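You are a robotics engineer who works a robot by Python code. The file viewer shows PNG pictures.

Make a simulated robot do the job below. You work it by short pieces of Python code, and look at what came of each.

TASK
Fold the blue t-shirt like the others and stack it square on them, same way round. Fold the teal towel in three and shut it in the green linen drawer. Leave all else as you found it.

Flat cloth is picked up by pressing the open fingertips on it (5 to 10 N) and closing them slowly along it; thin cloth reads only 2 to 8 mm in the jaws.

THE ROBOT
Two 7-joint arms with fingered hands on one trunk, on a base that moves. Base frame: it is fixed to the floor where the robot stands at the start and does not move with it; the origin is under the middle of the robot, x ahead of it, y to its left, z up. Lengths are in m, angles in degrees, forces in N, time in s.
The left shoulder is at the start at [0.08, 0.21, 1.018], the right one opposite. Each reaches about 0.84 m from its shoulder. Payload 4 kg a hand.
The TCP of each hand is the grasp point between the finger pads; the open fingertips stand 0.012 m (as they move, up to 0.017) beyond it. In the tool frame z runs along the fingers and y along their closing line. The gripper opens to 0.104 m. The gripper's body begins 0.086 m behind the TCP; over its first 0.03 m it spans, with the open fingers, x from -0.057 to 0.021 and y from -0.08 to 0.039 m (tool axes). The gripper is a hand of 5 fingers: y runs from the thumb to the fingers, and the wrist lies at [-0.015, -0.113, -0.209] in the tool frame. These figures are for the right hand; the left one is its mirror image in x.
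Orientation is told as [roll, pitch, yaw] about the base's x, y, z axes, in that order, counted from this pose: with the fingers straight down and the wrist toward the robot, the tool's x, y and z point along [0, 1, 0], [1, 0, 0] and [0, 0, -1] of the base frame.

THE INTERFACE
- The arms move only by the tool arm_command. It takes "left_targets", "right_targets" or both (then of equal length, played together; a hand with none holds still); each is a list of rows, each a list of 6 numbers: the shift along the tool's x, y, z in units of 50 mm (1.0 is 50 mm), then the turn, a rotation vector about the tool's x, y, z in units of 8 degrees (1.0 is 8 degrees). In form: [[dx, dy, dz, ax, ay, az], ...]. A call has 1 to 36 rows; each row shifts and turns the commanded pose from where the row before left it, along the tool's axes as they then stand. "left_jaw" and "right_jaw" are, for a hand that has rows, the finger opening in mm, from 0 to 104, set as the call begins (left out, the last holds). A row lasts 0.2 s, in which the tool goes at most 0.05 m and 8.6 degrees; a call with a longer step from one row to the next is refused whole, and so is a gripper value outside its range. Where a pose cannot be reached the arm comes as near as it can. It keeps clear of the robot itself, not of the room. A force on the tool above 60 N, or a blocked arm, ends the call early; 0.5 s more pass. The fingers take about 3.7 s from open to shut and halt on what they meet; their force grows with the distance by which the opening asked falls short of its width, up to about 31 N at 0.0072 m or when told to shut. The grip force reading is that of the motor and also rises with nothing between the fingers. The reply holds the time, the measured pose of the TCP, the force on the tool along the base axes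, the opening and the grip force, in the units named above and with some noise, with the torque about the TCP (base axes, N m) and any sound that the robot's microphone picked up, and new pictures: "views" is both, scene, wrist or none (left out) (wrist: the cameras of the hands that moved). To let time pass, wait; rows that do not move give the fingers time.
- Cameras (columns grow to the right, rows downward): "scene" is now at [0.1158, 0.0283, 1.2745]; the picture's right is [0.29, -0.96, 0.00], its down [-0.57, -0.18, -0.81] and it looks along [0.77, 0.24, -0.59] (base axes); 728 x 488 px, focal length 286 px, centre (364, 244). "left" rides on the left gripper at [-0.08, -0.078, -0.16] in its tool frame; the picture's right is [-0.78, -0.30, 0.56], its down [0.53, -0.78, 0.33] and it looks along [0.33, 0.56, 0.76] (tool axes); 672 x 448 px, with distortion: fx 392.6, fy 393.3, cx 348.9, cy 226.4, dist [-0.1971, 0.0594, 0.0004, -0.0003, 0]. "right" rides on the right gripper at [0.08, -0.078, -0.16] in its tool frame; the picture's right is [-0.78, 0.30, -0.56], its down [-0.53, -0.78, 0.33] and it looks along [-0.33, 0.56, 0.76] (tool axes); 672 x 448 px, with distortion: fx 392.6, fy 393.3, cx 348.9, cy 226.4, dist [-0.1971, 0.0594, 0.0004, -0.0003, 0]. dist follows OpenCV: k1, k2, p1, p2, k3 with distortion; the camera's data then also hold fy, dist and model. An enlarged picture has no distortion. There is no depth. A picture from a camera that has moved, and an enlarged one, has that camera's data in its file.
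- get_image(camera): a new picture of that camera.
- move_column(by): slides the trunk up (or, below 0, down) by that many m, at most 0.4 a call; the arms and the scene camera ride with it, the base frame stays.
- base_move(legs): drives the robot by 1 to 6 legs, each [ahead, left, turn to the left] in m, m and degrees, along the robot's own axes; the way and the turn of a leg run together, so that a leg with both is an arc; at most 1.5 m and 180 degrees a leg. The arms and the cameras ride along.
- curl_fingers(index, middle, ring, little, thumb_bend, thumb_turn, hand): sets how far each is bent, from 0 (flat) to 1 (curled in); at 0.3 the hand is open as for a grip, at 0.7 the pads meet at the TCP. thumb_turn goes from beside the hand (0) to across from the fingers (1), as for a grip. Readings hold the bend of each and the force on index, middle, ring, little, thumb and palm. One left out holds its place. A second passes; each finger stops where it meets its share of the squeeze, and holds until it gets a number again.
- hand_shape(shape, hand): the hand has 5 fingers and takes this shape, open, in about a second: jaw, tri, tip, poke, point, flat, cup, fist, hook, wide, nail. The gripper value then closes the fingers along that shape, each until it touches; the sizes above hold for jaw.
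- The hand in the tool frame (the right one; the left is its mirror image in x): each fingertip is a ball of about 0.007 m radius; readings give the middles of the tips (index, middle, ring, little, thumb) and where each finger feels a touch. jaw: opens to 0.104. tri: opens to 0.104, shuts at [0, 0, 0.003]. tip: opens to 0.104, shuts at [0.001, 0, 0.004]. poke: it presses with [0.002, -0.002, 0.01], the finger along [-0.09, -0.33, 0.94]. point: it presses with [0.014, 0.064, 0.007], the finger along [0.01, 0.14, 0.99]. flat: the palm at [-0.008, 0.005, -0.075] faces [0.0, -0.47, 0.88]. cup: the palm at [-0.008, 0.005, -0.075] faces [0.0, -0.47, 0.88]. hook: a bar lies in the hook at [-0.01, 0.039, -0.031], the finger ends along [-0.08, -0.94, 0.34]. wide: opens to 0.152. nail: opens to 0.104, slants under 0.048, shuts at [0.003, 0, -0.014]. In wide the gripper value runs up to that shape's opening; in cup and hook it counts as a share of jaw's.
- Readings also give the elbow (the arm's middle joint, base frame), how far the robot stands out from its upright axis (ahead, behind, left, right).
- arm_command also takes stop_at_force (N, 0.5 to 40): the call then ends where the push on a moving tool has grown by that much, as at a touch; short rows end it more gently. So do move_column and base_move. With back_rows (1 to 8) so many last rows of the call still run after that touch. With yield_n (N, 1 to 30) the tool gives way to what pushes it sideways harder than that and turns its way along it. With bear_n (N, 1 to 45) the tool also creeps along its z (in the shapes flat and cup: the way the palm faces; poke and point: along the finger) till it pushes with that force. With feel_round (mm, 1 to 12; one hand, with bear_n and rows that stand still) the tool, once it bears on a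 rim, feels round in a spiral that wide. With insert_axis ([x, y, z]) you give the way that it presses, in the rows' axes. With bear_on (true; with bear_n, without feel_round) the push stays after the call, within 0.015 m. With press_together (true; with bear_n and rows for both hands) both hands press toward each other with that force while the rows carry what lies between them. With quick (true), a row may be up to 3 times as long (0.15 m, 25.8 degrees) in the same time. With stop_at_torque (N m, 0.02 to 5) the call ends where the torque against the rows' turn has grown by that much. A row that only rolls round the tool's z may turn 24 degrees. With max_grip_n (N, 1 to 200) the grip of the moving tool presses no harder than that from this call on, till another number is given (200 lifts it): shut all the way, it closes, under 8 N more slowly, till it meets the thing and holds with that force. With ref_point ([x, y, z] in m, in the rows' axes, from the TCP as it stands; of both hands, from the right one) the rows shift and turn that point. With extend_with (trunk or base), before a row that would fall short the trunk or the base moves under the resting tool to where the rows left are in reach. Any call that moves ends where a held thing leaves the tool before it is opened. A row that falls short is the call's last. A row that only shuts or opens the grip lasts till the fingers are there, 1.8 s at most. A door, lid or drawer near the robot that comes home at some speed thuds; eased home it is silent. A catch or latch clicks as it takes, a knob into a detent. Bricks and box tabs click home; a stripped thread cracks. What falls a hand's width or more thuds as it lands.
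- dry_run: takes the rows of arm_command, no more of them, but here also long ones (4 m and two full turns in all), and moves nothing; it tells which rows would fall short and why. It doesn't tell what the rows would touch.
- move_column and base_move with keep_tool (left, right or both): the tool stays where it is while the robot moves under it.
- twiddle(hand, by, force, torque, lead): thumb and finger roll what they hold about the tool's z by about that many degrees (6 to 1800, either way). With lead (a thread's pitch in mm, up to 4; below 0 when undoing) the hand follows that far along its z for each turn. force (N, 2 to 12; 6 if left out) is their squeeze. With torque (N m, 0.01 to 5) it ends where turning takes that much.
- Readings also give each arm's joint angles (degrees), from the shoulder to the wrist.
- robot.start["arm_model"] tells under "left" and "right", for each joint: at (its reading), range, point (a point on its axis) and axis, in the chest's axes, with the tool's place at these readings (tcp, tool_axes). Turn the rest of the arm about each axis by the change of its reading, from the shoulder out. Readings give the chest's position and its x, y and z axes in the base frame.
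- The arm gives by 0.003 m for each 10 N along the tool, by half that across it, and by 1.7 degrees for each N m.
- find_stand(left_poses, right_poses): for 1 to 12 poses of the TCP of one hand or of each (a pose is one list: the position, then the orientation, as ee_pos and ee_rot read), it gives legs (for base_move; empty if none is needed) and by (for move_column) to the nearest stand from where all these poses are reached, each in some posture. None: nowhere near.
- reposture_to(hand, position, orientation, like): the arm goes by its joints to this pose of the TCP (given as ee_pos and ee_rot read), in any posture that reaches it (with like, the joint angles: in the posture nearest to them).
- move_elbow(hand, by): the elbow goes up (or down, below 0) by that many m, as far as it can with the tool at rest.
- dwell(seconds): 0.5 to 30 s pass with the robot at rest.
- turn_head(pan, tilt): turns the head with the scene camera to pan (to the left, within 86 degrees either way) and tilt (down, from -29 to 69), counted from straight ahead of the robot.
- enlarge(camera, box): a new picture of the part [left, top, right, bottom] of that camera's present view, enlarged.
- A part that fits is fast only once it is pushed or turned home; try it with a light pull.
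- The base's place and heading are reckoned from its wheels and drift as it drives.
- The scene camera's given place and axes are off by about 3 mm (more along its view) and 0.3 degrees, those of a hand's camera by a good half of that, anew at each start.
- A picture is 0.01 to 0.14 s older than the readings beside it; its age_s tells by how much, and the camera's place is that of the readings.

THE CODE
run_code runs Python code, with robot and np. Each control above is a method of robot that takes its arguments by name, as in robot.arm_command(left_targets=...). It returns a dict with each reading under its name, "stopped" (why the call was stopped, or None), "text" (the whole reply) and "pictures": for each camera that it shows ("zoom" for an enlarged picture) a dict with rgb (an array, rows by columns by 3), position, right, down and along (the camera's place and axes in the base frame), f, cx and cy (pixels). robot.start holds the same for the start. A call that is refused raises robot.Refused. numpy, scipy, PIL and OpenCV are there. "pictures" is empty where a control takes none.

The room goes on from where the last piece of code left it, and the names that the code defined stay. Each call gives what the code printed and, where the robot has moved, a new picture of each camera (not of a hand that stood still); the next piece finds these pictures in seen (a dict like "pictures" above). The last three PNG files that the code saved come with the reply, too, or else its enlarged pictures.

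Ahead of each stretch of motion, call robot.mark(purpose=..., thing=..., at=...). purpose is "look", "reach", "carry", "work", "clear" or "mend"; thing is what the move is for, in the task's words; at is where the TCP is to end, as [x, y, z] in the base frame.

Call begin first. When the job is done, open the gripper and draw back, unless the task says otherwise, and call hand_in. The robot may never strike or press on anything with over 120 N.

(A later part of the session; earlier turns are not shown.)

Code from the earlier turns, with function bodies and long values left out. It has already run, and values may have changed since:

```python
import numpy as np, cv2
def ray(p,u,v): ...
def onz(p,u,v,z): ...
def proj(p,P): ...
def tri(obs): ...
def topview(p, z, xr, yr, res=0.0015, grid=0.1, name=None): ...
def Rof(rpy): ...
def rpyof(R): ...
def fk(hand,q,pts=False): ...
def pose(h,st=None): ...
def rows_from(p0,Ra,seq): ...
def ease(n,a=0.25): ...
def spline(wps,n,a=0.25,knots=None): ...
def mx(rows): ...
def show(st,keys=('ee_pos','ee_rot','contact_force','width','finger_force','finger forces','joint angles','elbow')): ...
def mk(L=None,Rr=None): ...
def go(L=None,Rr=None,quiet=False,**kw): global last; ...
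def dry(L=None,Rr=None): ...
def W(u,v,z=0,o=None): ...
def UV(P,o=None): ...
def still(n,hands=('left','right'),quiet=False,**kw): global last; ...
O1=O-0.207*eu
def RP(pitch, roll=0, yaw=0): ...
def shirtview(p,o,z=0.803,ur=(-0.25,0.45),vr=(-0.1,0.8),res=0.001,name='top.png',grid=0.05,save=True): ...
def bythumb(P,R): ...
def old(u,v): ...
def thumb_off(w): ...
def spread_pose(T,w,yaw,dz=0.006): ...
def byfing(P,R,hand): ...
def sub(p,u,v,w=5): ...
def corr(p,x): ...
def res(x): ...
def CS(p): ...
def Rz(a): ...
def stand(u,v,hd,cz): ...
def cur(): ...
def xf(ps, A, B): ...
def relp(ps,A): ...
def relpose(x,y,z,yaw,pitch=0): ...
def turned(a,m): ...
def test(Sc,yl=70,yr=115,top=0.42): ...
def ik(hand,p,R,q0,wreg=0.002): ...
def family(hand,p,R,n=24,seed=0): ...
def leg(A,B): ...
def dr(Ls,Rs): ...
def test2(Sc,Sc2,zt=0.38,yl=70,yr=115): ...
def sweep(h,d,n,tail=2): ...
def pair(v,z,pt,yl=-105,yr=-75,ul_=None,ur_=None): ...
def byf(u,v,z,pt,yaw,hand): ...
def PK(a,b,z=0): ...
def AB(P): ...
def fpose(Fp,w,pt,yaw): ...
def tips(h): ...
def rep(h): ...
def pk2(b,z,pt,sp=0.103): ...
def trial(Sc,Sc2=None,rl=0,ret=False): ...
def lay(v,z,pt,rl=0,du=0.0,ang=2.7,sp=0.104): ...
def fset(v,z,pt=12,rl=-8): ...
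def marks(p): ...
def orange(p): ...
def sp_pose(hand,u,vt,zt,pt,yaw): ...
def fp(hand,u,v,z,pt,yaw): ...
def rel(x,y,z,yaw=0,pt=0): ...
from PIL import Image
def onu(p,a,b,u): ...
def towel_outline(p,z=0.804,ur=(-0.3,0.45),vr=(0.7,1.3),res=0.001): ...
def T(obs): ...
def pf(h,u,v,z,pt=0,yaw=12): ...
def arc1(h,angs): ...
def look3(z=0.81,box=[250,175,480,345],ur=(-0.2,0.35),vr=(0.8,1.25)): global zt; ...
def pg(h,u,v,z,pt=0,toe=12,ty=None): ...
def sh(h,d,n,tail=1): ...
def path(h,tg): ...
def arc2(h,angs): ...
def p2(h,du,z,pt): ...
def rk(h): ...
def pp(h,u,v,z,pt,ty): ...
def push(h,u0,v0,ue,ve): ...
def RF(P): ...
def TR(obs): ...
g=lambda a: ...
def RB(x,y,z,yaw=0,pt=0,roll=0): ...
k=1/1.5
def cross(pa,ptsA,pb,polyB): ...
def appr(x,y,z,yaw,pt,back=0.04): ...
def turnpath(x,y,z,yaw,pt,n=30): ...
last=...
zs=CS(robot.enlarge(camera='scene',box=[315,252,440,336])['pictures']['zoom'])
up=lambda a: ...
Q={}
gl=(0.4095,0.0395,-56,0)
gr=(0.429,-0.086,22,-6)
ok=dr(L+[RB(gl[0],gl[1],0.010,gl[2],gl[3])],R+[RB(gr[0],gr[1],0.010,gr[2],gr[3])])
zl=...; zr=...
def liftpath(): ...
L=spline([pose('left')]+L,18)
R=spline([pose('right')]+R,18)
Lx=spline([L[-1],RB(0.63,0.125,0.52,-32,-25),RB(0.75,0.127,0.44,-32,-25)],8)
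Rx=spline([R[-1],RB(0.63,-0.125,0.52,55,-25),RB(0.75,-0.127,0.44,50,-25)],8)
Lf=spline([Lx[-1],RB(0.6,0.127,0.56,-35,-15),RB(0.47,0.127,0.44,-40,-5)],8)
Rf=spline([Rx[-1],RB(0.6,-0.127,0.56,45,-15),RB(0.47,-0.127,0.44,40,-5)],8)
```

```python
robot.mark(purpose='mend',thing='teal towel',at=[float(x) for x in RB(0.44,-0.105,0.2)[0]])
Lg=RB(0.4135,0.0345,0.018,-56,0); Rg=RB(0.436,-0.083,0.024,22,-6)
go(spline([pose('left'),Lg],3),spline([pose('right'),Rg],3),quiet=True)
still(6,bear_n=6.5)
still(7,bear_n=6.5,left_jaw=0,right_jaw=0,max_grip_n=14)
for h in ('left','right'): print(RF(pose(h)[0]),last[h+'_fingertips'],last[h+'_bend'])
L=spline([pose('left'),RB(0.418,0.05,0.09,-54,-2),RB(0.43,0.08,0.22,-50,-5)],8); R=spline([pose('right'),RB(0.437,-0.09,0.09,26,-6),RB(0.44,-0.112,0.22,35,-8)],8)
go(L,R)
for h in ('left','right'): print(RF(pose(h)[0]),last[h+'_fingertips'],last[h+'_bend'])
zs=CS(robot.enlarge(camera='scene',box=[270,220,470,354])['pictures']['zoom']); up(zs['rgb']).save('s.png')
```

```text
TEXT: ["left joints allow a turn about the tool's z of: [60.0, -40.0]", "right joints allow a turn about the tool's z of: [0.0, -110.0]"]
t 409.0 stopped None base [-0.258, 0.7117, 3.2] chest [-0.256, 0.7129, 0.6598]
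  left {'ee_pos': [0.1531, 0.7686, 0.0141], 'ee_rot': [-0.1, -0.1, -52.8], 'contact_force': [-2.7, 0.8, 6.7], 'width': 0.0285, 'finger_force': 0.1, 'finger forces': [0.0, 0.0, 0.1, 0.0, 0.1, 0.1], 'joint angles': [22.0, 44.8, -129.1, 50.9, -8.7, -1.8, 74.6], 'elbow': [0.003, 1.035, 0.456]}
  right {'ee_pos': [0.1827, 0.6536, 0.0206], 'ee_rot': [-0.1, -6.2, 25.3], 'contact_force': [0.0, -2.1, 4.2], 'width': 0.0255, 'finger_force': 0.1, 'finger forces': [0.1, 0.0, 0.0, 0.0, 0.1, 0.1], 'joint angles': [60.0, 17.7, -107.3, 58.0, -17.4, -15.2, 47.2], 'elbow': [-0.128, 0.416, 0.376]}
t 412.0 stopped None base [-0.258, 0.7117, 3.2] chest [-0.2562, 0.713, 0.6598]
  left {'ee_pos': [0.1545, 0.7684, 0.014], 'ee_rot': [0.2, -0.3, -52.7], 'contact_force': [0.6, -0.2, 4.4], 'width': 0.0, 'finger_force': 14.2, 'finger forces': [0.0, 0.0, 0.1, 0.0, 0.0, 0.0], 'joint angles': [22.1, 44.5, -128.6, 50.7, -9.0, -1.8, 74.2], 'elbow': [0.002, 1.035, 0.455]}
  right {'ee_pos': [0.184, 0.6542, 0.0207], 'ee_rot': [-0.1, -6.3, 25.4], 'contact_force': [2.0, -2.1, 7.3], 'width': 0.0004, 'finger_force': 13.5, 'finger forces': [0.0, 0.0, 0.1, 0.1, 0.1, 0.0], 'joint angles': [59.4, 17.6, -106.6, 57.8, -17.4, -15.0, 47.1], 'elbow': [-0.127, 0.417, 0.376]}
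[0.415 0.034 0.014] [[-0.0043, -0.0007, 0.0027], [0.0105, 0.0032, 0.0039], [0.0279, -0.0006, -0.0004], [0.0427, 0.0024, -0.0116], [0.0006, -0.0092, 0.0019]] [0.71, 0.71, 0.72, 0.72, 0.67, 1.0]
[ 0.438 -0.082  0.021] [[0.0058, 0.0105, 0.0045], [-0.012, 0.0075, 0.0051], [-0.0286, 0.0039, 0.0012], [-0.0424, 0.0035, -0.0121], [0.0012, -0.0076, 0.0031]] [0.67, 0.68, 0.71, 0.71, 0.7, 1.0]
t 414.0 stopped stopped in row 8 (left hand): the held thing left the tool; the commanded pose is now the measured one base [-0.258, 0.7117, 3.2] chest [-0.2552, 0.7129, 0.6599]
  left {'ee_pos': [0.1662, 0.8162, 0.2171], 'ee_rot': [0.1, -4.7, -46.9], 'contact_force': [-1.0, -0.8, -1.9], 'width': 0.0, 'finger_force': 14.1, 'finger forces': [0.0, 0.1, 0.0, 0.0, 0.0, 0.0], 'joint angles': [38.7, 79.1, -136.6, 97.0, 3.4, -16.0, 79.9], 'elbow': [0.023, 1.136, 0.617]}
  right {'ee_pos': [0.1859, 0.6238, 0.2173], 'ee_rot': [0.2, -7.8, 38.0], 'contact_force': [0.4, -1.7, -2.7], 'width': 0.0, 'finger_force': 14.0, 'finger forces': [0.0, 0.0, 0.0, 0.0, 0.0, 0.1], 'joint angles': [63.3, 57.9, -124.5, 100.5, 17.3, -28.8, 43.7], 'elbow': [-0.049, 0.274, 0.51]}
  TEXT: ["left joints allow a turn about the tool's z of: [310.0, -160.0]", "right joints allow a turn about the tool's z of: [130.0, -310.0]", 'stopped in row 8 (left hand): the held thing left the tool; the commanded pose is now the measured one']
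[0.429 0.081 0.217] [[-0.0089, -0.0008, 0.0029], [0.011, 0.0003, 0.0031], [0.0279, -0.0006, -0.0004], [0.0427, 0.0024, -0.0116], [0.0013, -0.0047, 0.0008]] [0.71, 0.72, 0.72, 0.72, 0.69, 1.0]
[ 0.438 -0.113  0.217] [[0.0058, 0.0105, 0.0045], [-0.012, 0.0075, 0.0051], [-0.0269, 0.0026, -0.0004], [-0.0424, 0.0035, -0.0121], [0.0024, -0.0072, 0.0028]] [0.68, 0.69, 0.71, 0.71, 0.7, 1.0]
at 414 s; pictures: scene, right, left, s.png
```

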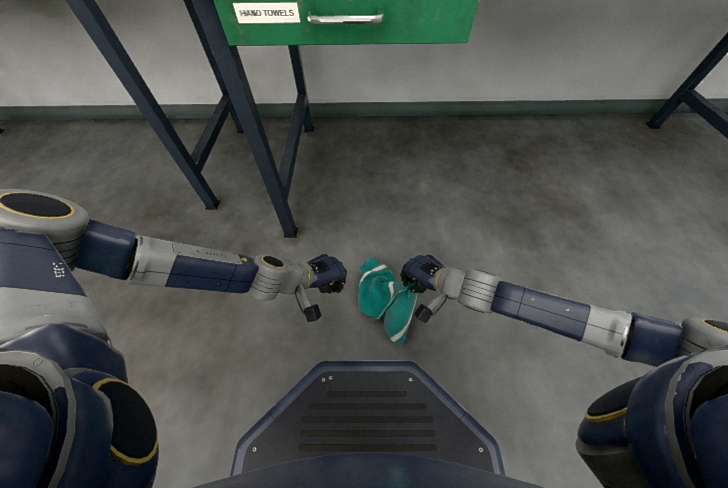

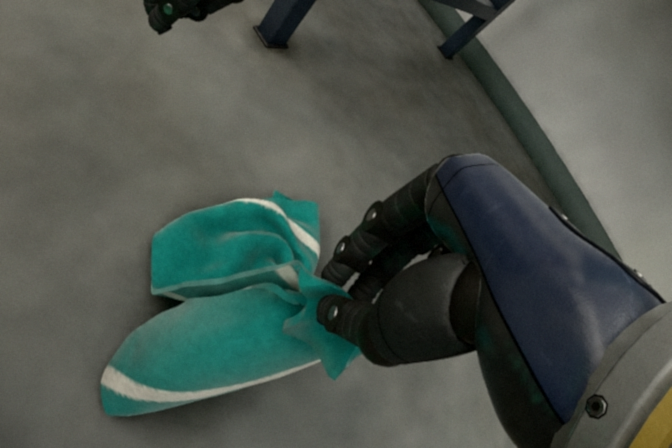

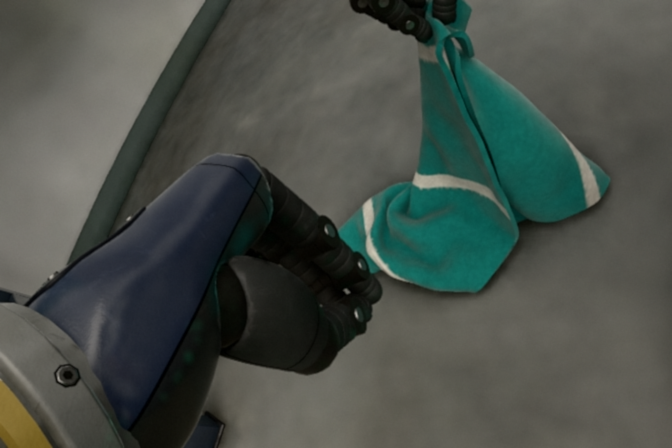

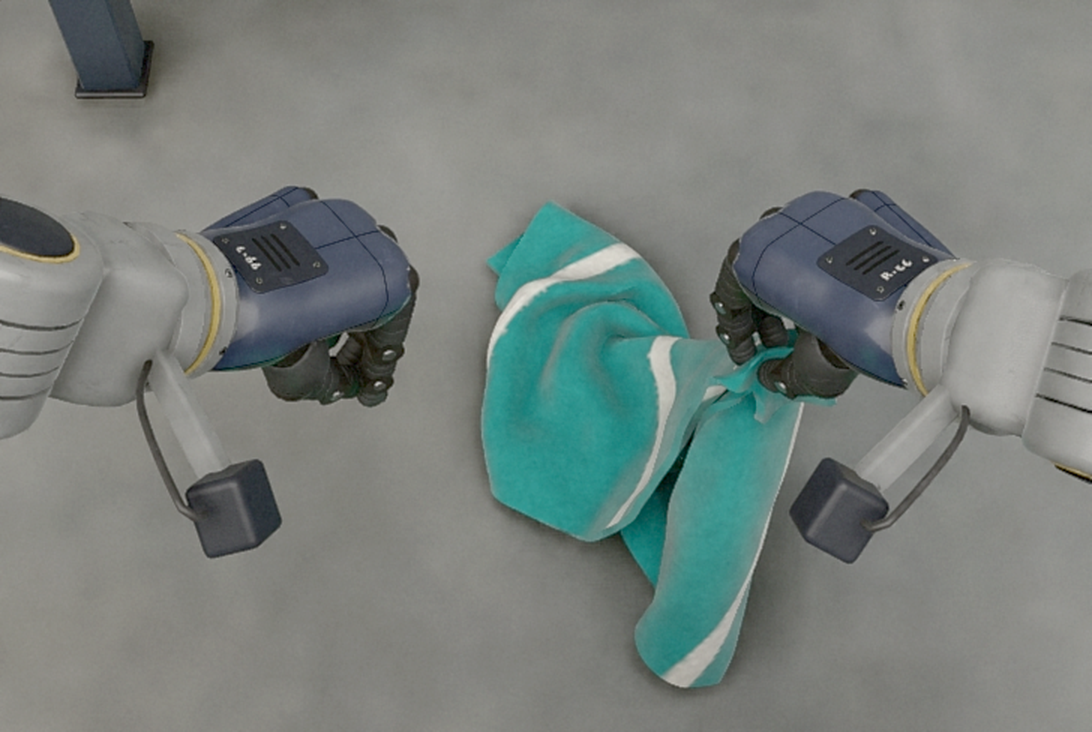

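```python
L=spline([pose('left'),RB(0.42,0.19,0.42,-25,-8),RB(0.42,0.25,0.58,-12,-15)],12)
R=spline([pose('right'),RB(0.47,-0.10,0.42,38,-15),RB(0.50,-0.08,0.62,38,-25)],12)
print(mx(rows_from(*pose('right'),R)))
if dr(L,R):
    robot.mark(purpose='mend',thing='teal towel',at=[float(x) for x in W(0.33,0.91,0.04,O1)])
    go(L,R,left_jaw=34,quiet=True); print(last['stopped'],last['right_finger_force'],last['right_fingertips'])
    if last['stopped'] is None:
        last=robot.move_column(by=0.4); print(last['stopped'],last['right_finger_force'],last['right_fingertips'],last['right_ee_pos'],last['left_ee_pos'],last['left_elbow'],last['right_elbow'])
        if last['stopped'] is None:
            last=robot.base_move(legs=[leg(cur(),stand(-0.44,0.975,0,1.06))]); show(last,keys=('ee_pos','finger_force','fingertips','elbow'))
```

```text
(np.float64(0.04326200040053055), np.float64(2.128496066103708))
['every row is in reach']
  TEXT: ["left joints allow a turn about the tool's z of: [140.0, -50.0]", "right joints allow a turn about the tool's z of: [0.0, -150.0]"]
None 13.6 [[0.0058, 0.0105, 0.0045], [-0.012, 0.0075, 0.0051], [-0.0269, 0.0026, -0.0004], [-0.0424, 0.0035, -0.0121], [0.0024, -0.0072, 0.0028]]
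None 13.6 [[0.0058, 0.0105, 0.0045], [-0.012, 0.0075, 0.0051], [-0.0269, 0.0026, -0.0004], [-0.0424, 0.0035, -0.0121], [0.0024, -0.0072, 0.0028]] [0.2467, 0.6601, 1.0193] [0.1477, 0.9848, 0.979] [-0.194, 1.2249, 1.016] [-0.01, 0.254, 1.105]
t 429.3 stopped None base [0.1872, 0.771, 4.5] chest [0.1865, 0.7713, 1.0615]
  left {'ee_pos': [0.5825, 1.0515, 0.9806], 'finger_force': 0.0, 'fingertips': [[-0.0057, 0.0235, 0.0038], [0.0109, 0.0238, 0.0048], [0.0283, 0.0238, 0.0], [0.0421, 0.0265, -0.0124], [0.0008, -0.025, 0.0027]], 'elbow': [0.237, 1.2839, 1.017]}
  right {'ee_pos': [0.688, 0.7286, 1.0211], 'finger_force': 14.0, 'fingertips': [[0.0058, 0.0105, 0.0045], [-0.012, 0.0075, 0.0051], [-0.0269, 0.0026, -0.0004], [-0.0424, 0.0035, -0.0121], [0.0024, -0.0072, 0.0028]], 'elbow': [0.453, 0.321, 1.075]}
at 429 s; pictures: scene, right, left
```

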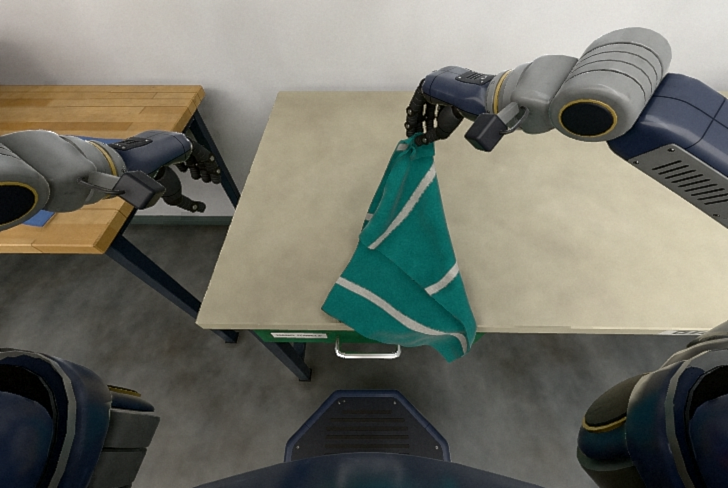

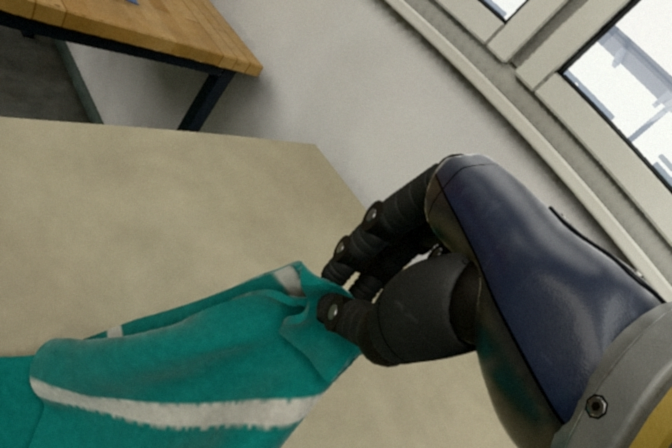

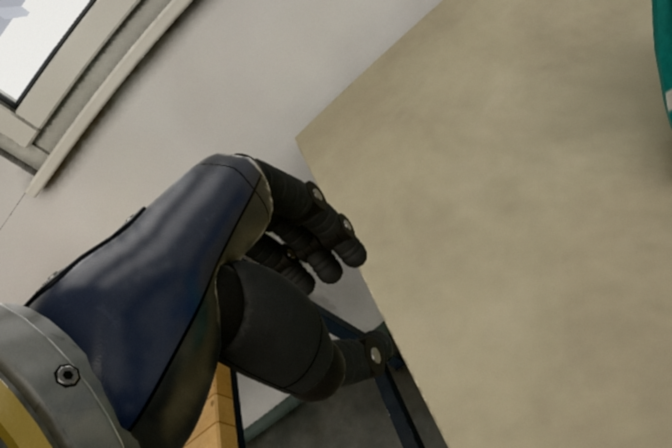

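```python
R=spline([pose('right'),(W(0.21,0.93,0.15,O1),RP(-33,0,30)),(W(0.385,0.95,0.055,O1),RP(-42,0,20))],13)
print(mx(rows_from(*pose('right'),R)))
if dr(None,R):
    robot.mark(purpose='mend',thing='teal towel',at=[float(x) for x in R[-1][0]])
    go(None,R)
    zt=CS(robot.enlarge(camera='scene',box=[260,120,500,345])['pictures']['zoom']); up(zt['rgb']).save('s.png')
    shirtview(zt,O1,z=0.81,ur=(-0.2,0.45),vr=(0.7,1.25),name='top.png')
```

```text
(np.float64(0.03693331210451977), np.float64(2.4814878306874637))
['every row is in reach']
t 435.4 stopped None base [0.1873, 0.7711, 4.5] chest [0.1886, 0.7723, 1.0613]
  left {'ee_pos': [0.5843, 1.0522, 0.9796], 'ee_rot': [-0.1, -15.1, -7.9], 'contact_force': [-1.3, 0.3, -1.4], 'width': 0.0342, 'finger_force': 0.0, 'finger forces': [0.0, 0.0, 0.0, 0.0, 0.0, 0.0], 'joint angles': [84.5, 83.5, -58.8, 129.5, 77.7, -73.3, 31.7], 'elbow': [0.237, 1.2839, 1.017]}
  right {'ee_pos': [1.0205, 0.7994, 0.8541], 'ee_rot': [0.0, -41.7, 24.0], 'contact_force': [1.1, 0.6, -0.9], 'width': 0.0, 'finger_force': 13.8, 'finger forces': [0.0, 0.0, 0.1, 0.0, 0.1, 0.0], 'joint angles': [6.8, 71.3, -70.5, 32.0, 27.7, -6.4, 36.7], 'elbow': [0.563, 0.538, 0.959]}
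  TEXT: ["right joints allow a turn about the tool's z of: [0.0, 0.0]"]
at 436 s; pictures: scene, right, s.png, top.png
```

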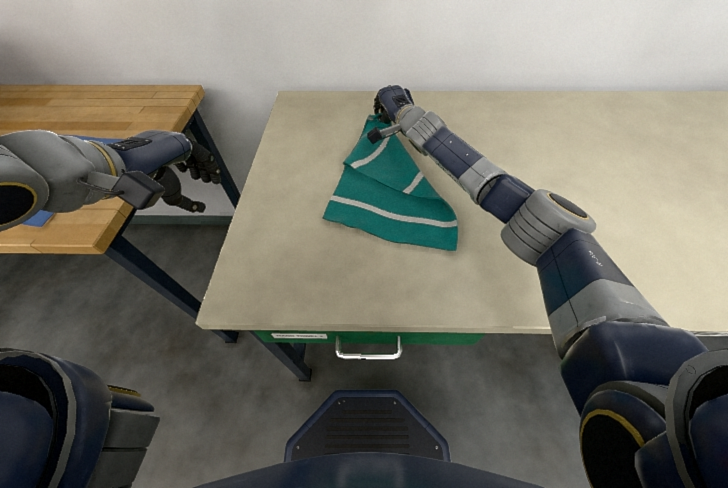

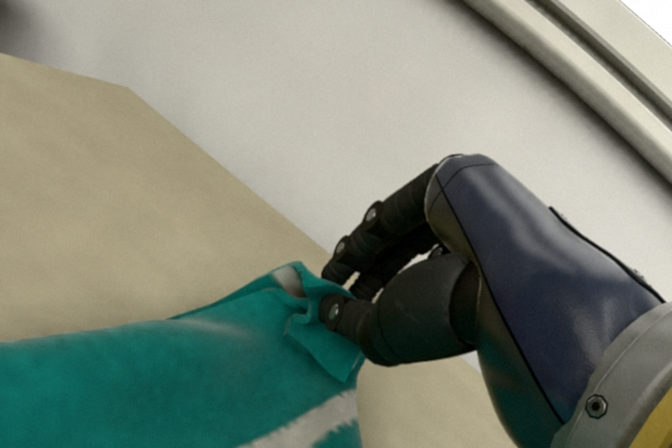

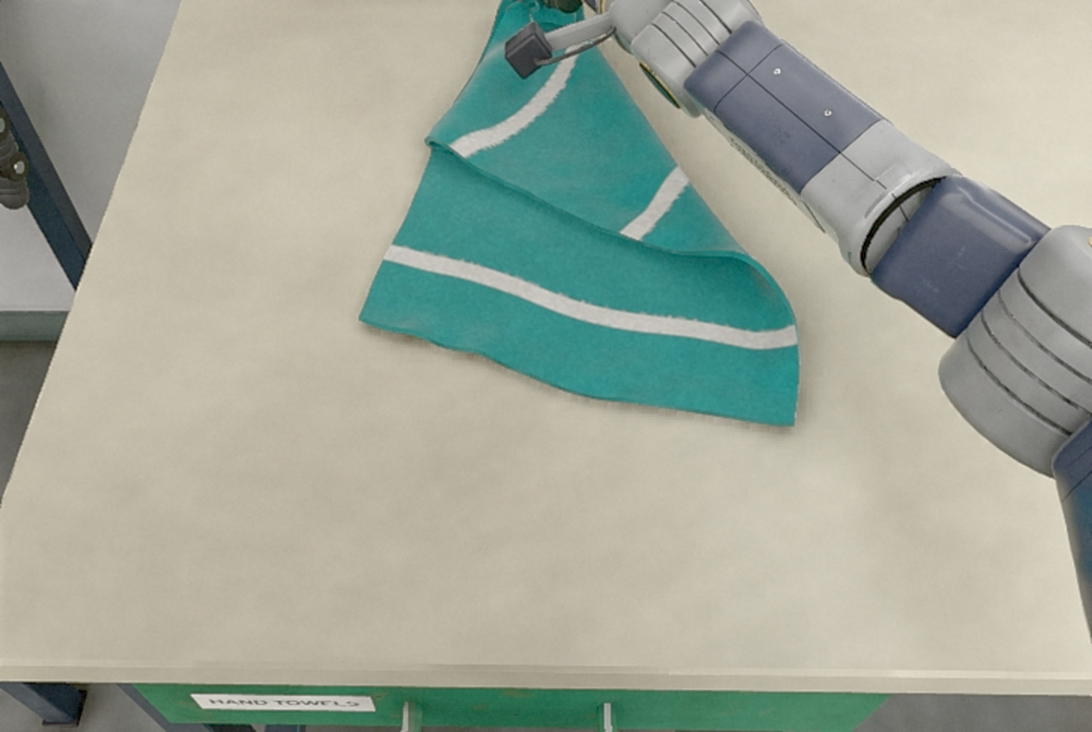

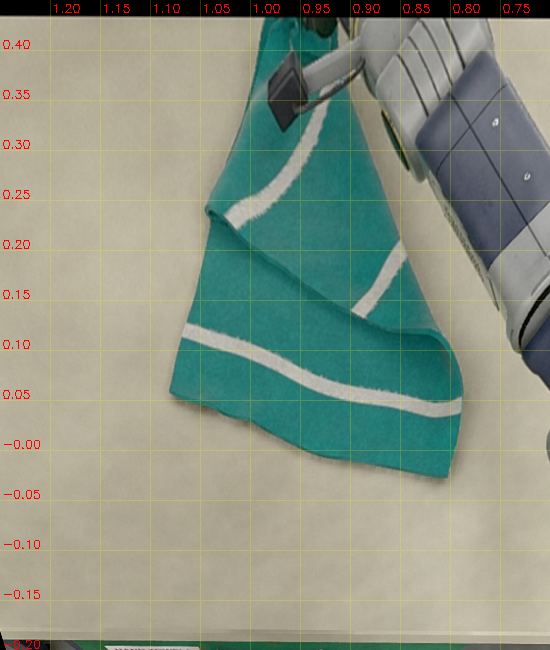

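```python
robot.mark(purpose='clear',thing='teal towel',at=[float(x) for x in W(0.2,0.8,0.25,O1)])
R=spline([pose('right'),(W(0.375,0.935,0.075,O1),RP(-40,0,20)),(W(0.30,0.87,0.10,O1),RP(-28,0,15)),(W(0.2,0.80,0.09,O1),RP(-15,0,8))],9,knots=[0,2,5,9])
L=spline([pose('left'),(W(0.02,1.16,0.10,O1),RP(-6,0,-18))],9)
if dr(L,R):
    go(L,R,right_jaw=30,left_jaw=30,quiet=True); print(last['stopped'])
    last=robot.move_column(by=0.14); show(last,keys=('ee_pos','joint angles'))
    zt=CS(robot.enlarge(camera='scene',box=[270,150,490,310])['pictures']['zoom']); up(zt['rgb']).save('s.png')
    shirtview(zt,O1,z=0.805,ur=(-0.1,0.45),vr=(0.7,1.25),res=0.0006,name='top.png')
```

```text
['every row is in reach']
  TEXT: ["left joints allow a turn about the tool's z of: [200.0, -130.0]", "right joints allow a turn about the tool's z of: [150.0, -120.0]"]
None
t 440.8 stopped None base [0.1873, 0.7711, 4.5] chest [0.1892, 0.7715, 1.2003]
  left {'ee_pos': [0.6406, 0.9828, 1.0393], 'joint angles': [62.9, 82.7, -76.7, 119.9, 63.6, -70.6, 38.8]}
  right {'ee_pos': [0.846, 0.6372, 1.0281], 'joint angles': [45.4, 82.6, -82.1, 88.2, 49.6, -55.1, 42.4]}
at 441 s; pictures: scene, right, left, s.png, top.png
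```

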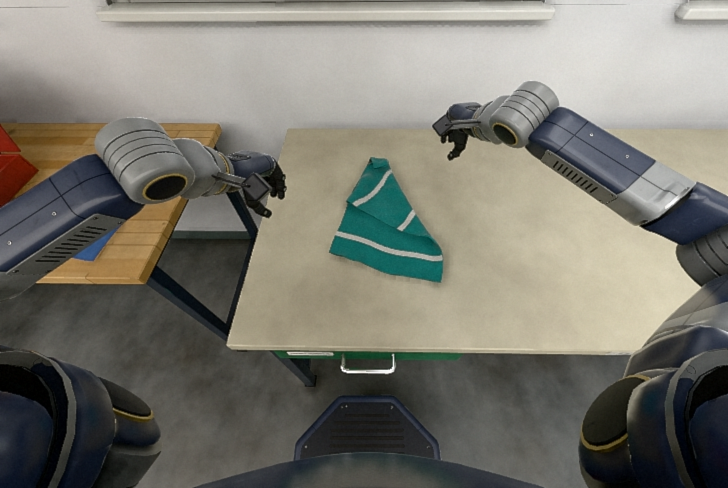

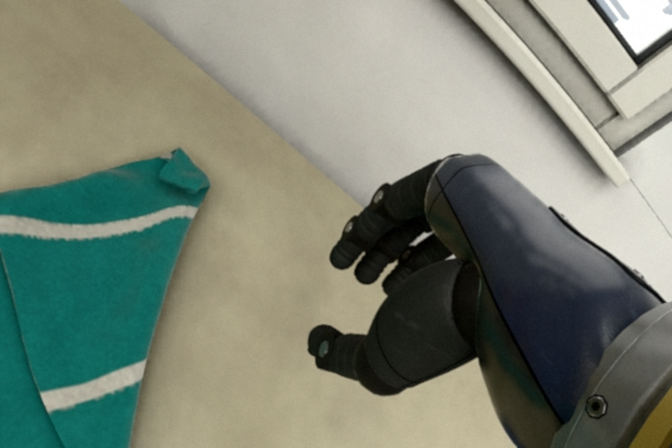

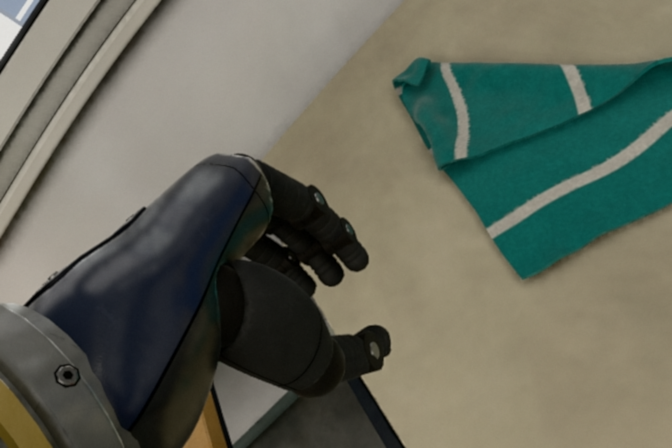

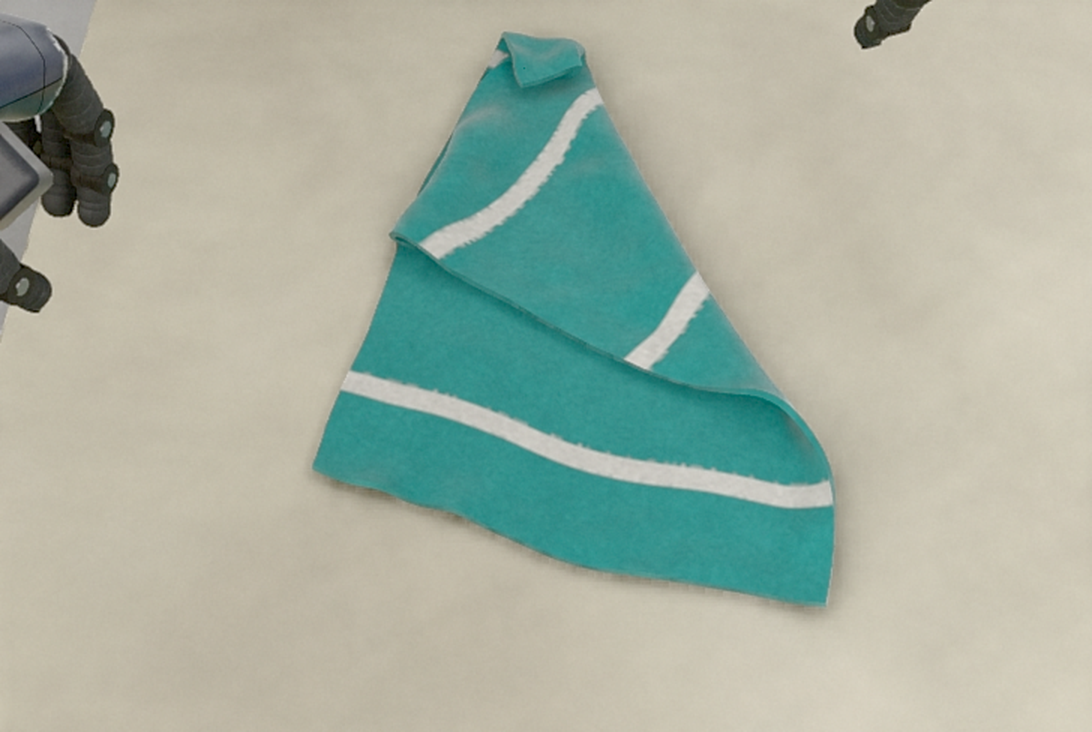

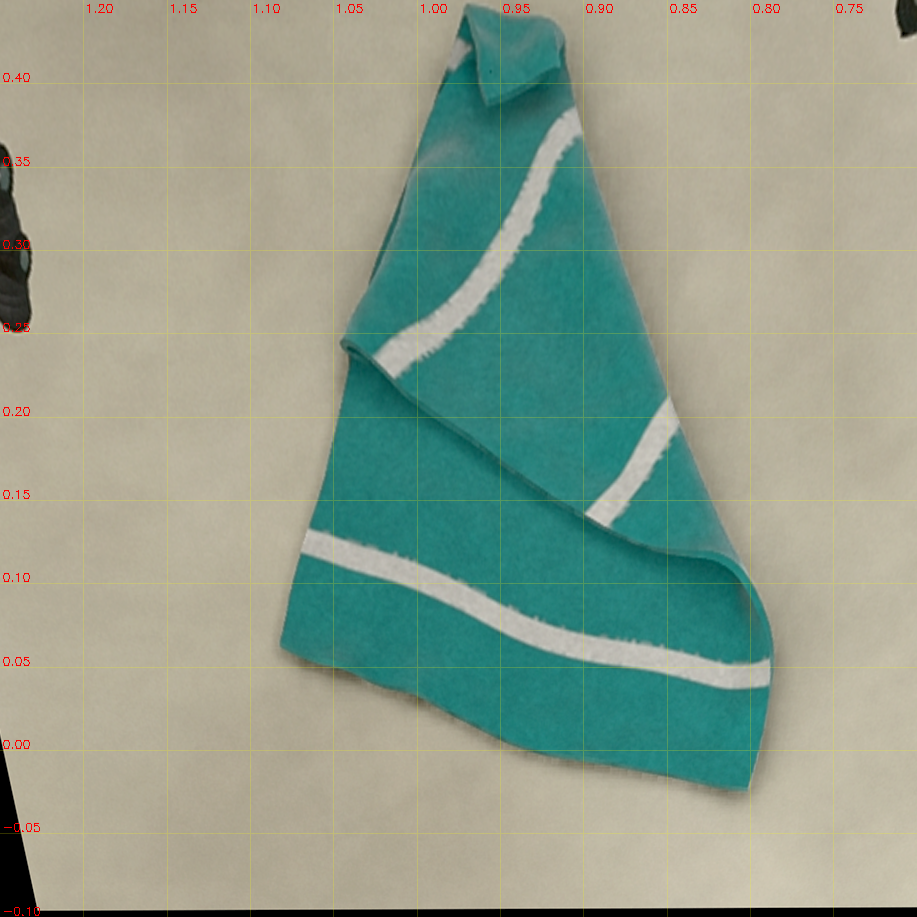

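```python
GL=(0.0755,1.038,-27); GR=(0.012,0.834,1)
def PT(u,v,z,yaw,pt=0,roll=0): return (W(u,v,z,O1),RP(pt,roll,yaw))
L=spline([pose('left'),PT(GL[0]-0.01,GL[1]+0.02,0.09,GL[2]+2,-1),PT(GL[0],GL[1],0.021,GL[2])],11,knots=[0,6,10])
R=spline([pose('right'),PT(GR[0]+0.03,GR[1]-0.008,0.09,GR[2]+1,-3),PT(GR[0],GR[1],0.021,GR[2])],11,knots=[0,6.5,10])
print(mx(rows_from(*pose('right'),R)))
# the lift and the laying-out, for the dry run
def lift2():
    L=[PT(0.10,1.05,0.10,-24,-4),PT(0.16,1.075,0.28,-17,-14),PT(0.22,1.088,0.47,-12,-25)]
    R=[PT(0.05,0.838,0.10,4,-4),PT(0.14,0.852,0.28,9,-14),PT(0.22,0.862,0.47,12,-25)]
    return L,R
l2,r2=lift2()
l3=[PT(0.22,1.088,0.42,-12,-25),PT(0.05,1.088,0.24,-12,-18),PT(-0.12,1.088,0.10,-12,-10)]; r3=[PT(0.22,0.862,0.42,12,-25),PT(0.05,0.862,0.24,12,-18),PT(-0.12,0.862,0.10,12,-10)]
ok=dr(L+spline([L[-1]]+l2,10)+spline([l2[-1]]+l3,10),R+spline([R[-1]]+r2,10)+spline([r2[-1]]+r3,10))
if dr(L,R):
    robot.mark(purpose='reach',thing='teal towel',at=[float(x) for x in R[-1][0]])
    go(L,R,left_jaw=32,right_jaw=32); look3(z=0.805,box=[270,170,490,320],ur=(-0.1,0.3),vr=(0.75,1.15))
```

```text
(np.float64(0.03978550300836206), np.float64(2.4691849914722366))
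['every row is in reach']
['every row is in reach']
t 443.5 stopped None base [0.1873, 0.7711, 4.5] chest [0.1888, 0.7709, 1.2007]
  left {'ee_pos': [0.7028, 0.8647, 0.8216], 'ee_rot': [-0.3, 0.1, -22.7], 'contact_force': [-1.3, 0.8, -0.5], 'width': 0.0308, 'finger_force': 0.0, 'finger forces': [0.1, 0.0, 0.0, 0.0, 0.0, 0.1], 'joint angles': [35.8, 62.0, -98.6, 89.8, 38.8, -51.6, 40.4], 'elbow': [0.439, 1.174, 1.063]}
  right {'ee_pos': [0.655, 0.6575, 0.8228], 'ee_rot': [0.1, 0.1, 4.8], 'contact_force': [1.1, -0.6, 0.1], 'width': 0.0323, 'finger_force': 0.0, 'finger forces': [0.1, 0.1, 0.1, 0.0, 0.0, 0.0], 'joint angles': [55.5, 59.2, -109.7, 109.2, 19.9, -67.9, 69.6], 'elbow': [0.432, 0.353, 1.053]}
  TEXT: ["left joints allow a turn about the tool's z of: [140.0, -170.0]", "right joints allow a turn about the tool's z of: [110.0, -40.0]"]
left [0.074 1.037 0.822] [[0.092, 1.022, 0.817], [0.099, 1.037, 0.818], [0.107, 1.052, 0.821], [0.116, 1.063, 0.833], [0.052, 1.049, 0.819]]
right [0.011 0.834 0.823] [[0.034, 0.841, 0.819], [0.034, 0.823, 0.819], [0.035, 0.806, 0.823], [0.036, 0.791, 0.835], [-0.013, 0.834, 0.819]]
at 443 s; pictures: scene, right, left, top.png, z.png
```

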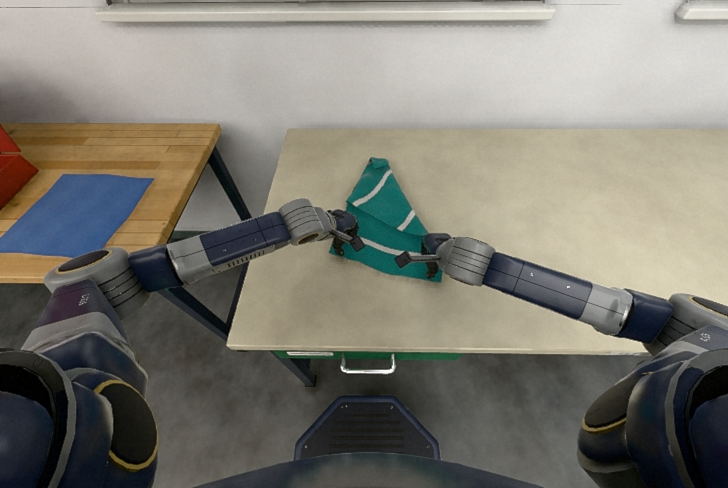

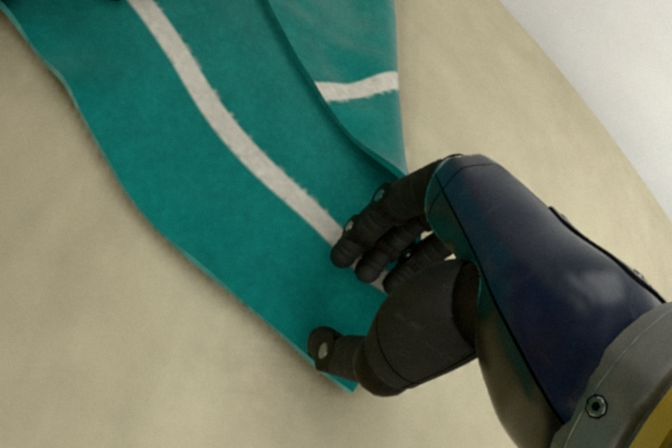

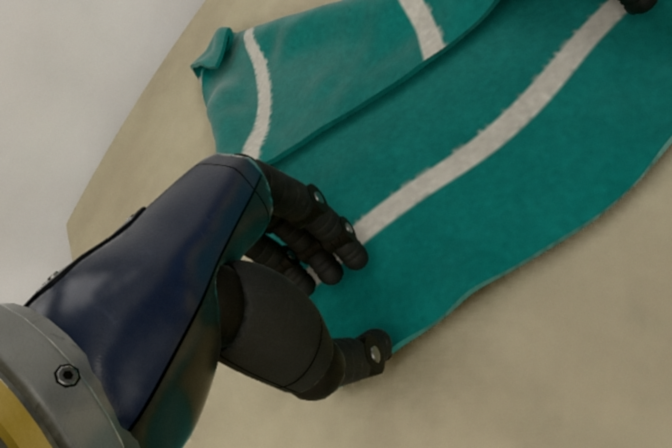

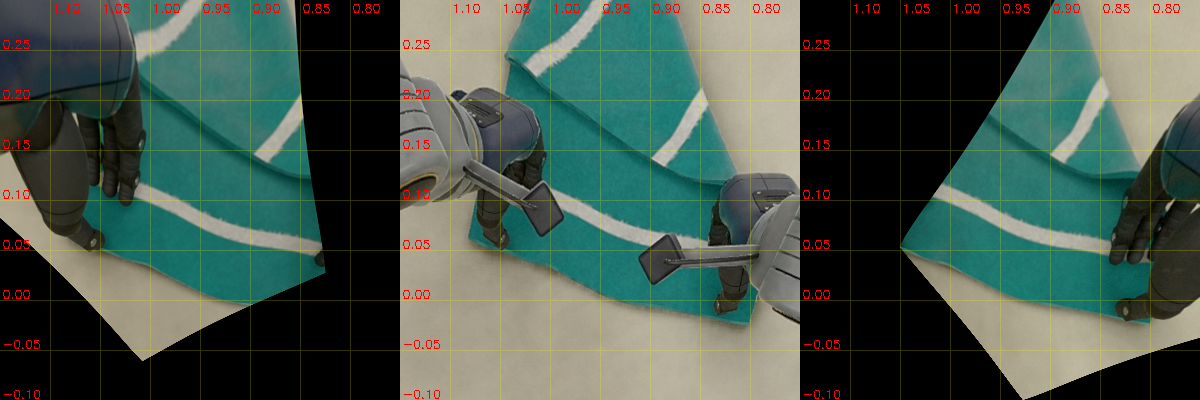

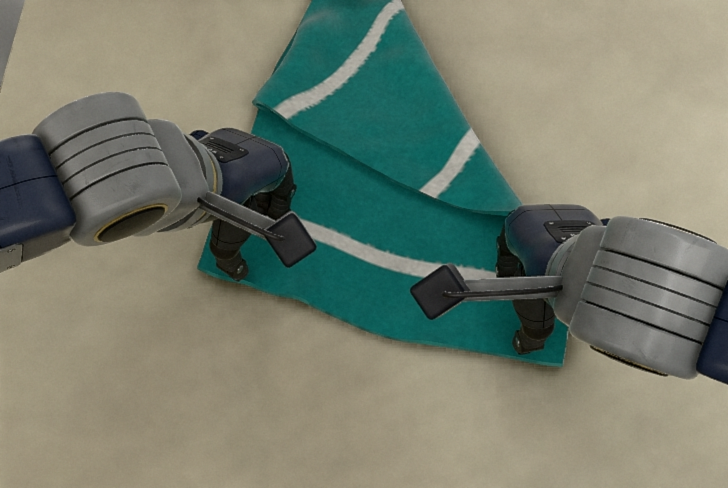

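```python
robot.mark(purpose='mend',thing='teal towel',at=[float(x) for x in W(0.22,0.866,0.47,O1)])
go(sh('left',0.003,1,5),sh('right',0.001,1,5),bear_n=6.5,quiet=True)
still(7,bear_n=7,left_jaw=0,right_jaw=0,max_grip_n=16,quiet=True)
def gs(): print(last['time'],last['stopped'],[(last[h+'_finger_force'],last[h+'_fingertips'][0],last[h+'_fingertips'][4]) for h in ('left','right')])
gs()
l2=[PT(0.095,1.048,0.10,-24,-4),PT(0.16,1.072,0.28,-17,-14),PT(0.22,1.084,0.47,-12,-25)]
r2=[PT(0.045,0.838,0.10,4,-4),PT(0.14,0.855,0.28,9,-14),PT(0.22,0.866,0.47,12,-25)]
L=spline([pose('left')]+l2,16); R=spline([pose('right')]+r2,16); print(mx(rows_from(*pose('right'),R)))
go(L,R,quiet=True); gs()
```

```text
TEXT: ["left joints allow a turn about the tool's z of: [130.0, -160.0]", "right joints allow a turn about the tool's z of: [120.0, -40.0]"]
448.7 None [(16.0, [-0.0052, 0.0069, 0.0051], [0.0015, -0.0097, 0.0035]), (15.8, [0.0024, 0.0058, 0.0052], [-0.0035, -0.0098, 0.004])]
(np.float64(0.0399845736088507), np.float64(2.199680773437439))
  TEXT: ["left joints allow a turn about the tool's z of: [80.0, -90.0]", "right joints allow a turn about the tool's z of: [90.0, -80.0]"]
452.3 None [(16.3, [-0.0052, 0.0069, 0.0051], [0.0015, -0.0097, 0.0035]), (15.9, [0.0027, 0.007, 0.0047], [-0.0042, -0.0096, 0.004])]
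at 452 s; pictures: scene, right, left
```

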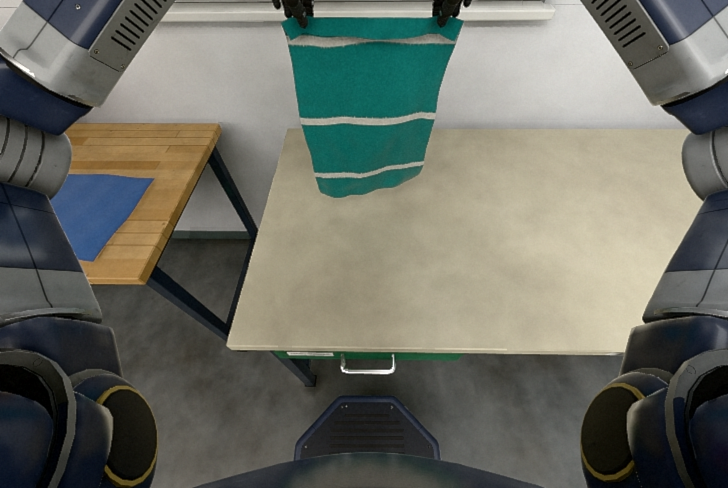

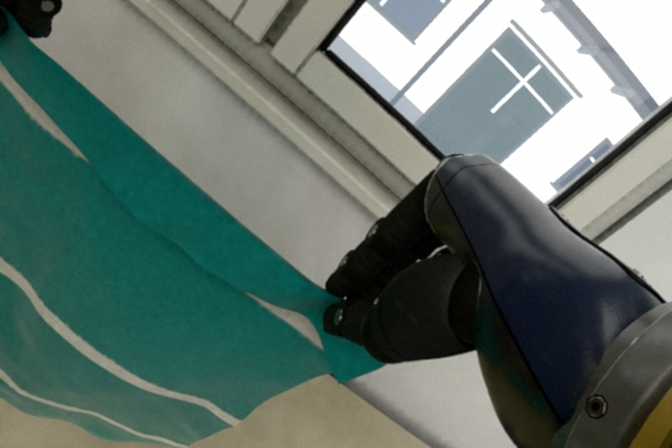

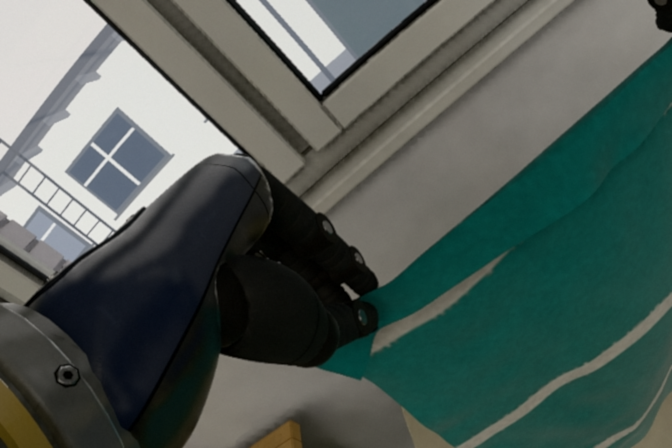

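```python
zq=CS(robot.enlarge(camera='scene',box=[290,130,450,230])['pictures']['zoom']); Image.fromarray(zq['rgb']).save('h.png')
def lay(h):
    v=1.084 if h=='left' else 0.866; y=-12 if h=='left' else 12
    return [pose(h),PT(0.235,v,0.452,y,-25),PT(0.215,v,0.425,y,-25),PT(0.15,v,0.37,y,-23),PT(0.03,v,0.26,y,-18),PT(-0.105,v,0.128,y,-8)]
kn=[0,2,4,7,12,18]
L=spline(lay('left'),18,a=0.15,knots=kn); R=spline(lay('right'),18,a=0.15,knots=kn); print(mx(rows_from(*pose('right'),R)))
if dr(L,R):
    robot.mark(purpose='carry',thing='teal towel',at=[float(x) for x in R[-1][0]])
    go(L,R,quiet=True); gs()
    look3(z=0.805,box=[255,170,475,350],ur=(-0.2,0.35),vr=(0.75,1.2))
```

```text
(np.float64(0.03815419686742179), np.float64(1.9102196752626581))
['every row is in reach']
  TEXT: ["left joints allow a turn about the tool's z of: [40.0, -30.0]", "right joints allow a turn about the tool's z of: [30.0, -40.0]"]
460.9 None [(16.1, [-0.0052, 0.0069, 0.0051], [0.0015, -0.0097, 0.0035]), (15.9, [0.0027, 0.007, 0.0047], [-0.0026, -0.0108, 0.0034])]
left [-0.105  1.083  0.929] [[-0.099, 1.077, 0.925], [-0.097, 1.094, 0.925], [-0.099, 1.11, 0.929], [-0.096, 1.125, 0.941], [-0.114, 1.086, 0.924]]
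right [-0.105  0.867  0.928] [[-0.098, 0.871, 0.925], [-0.097, 0.856, 0.924], [-0.1, 0.839, 0.928], [-0.096, 0.824, 0.94], [-0.114, 0.862, 0.923]]
at 461 s; pictures: scene, right, left, h.png, top.png, z.png
```

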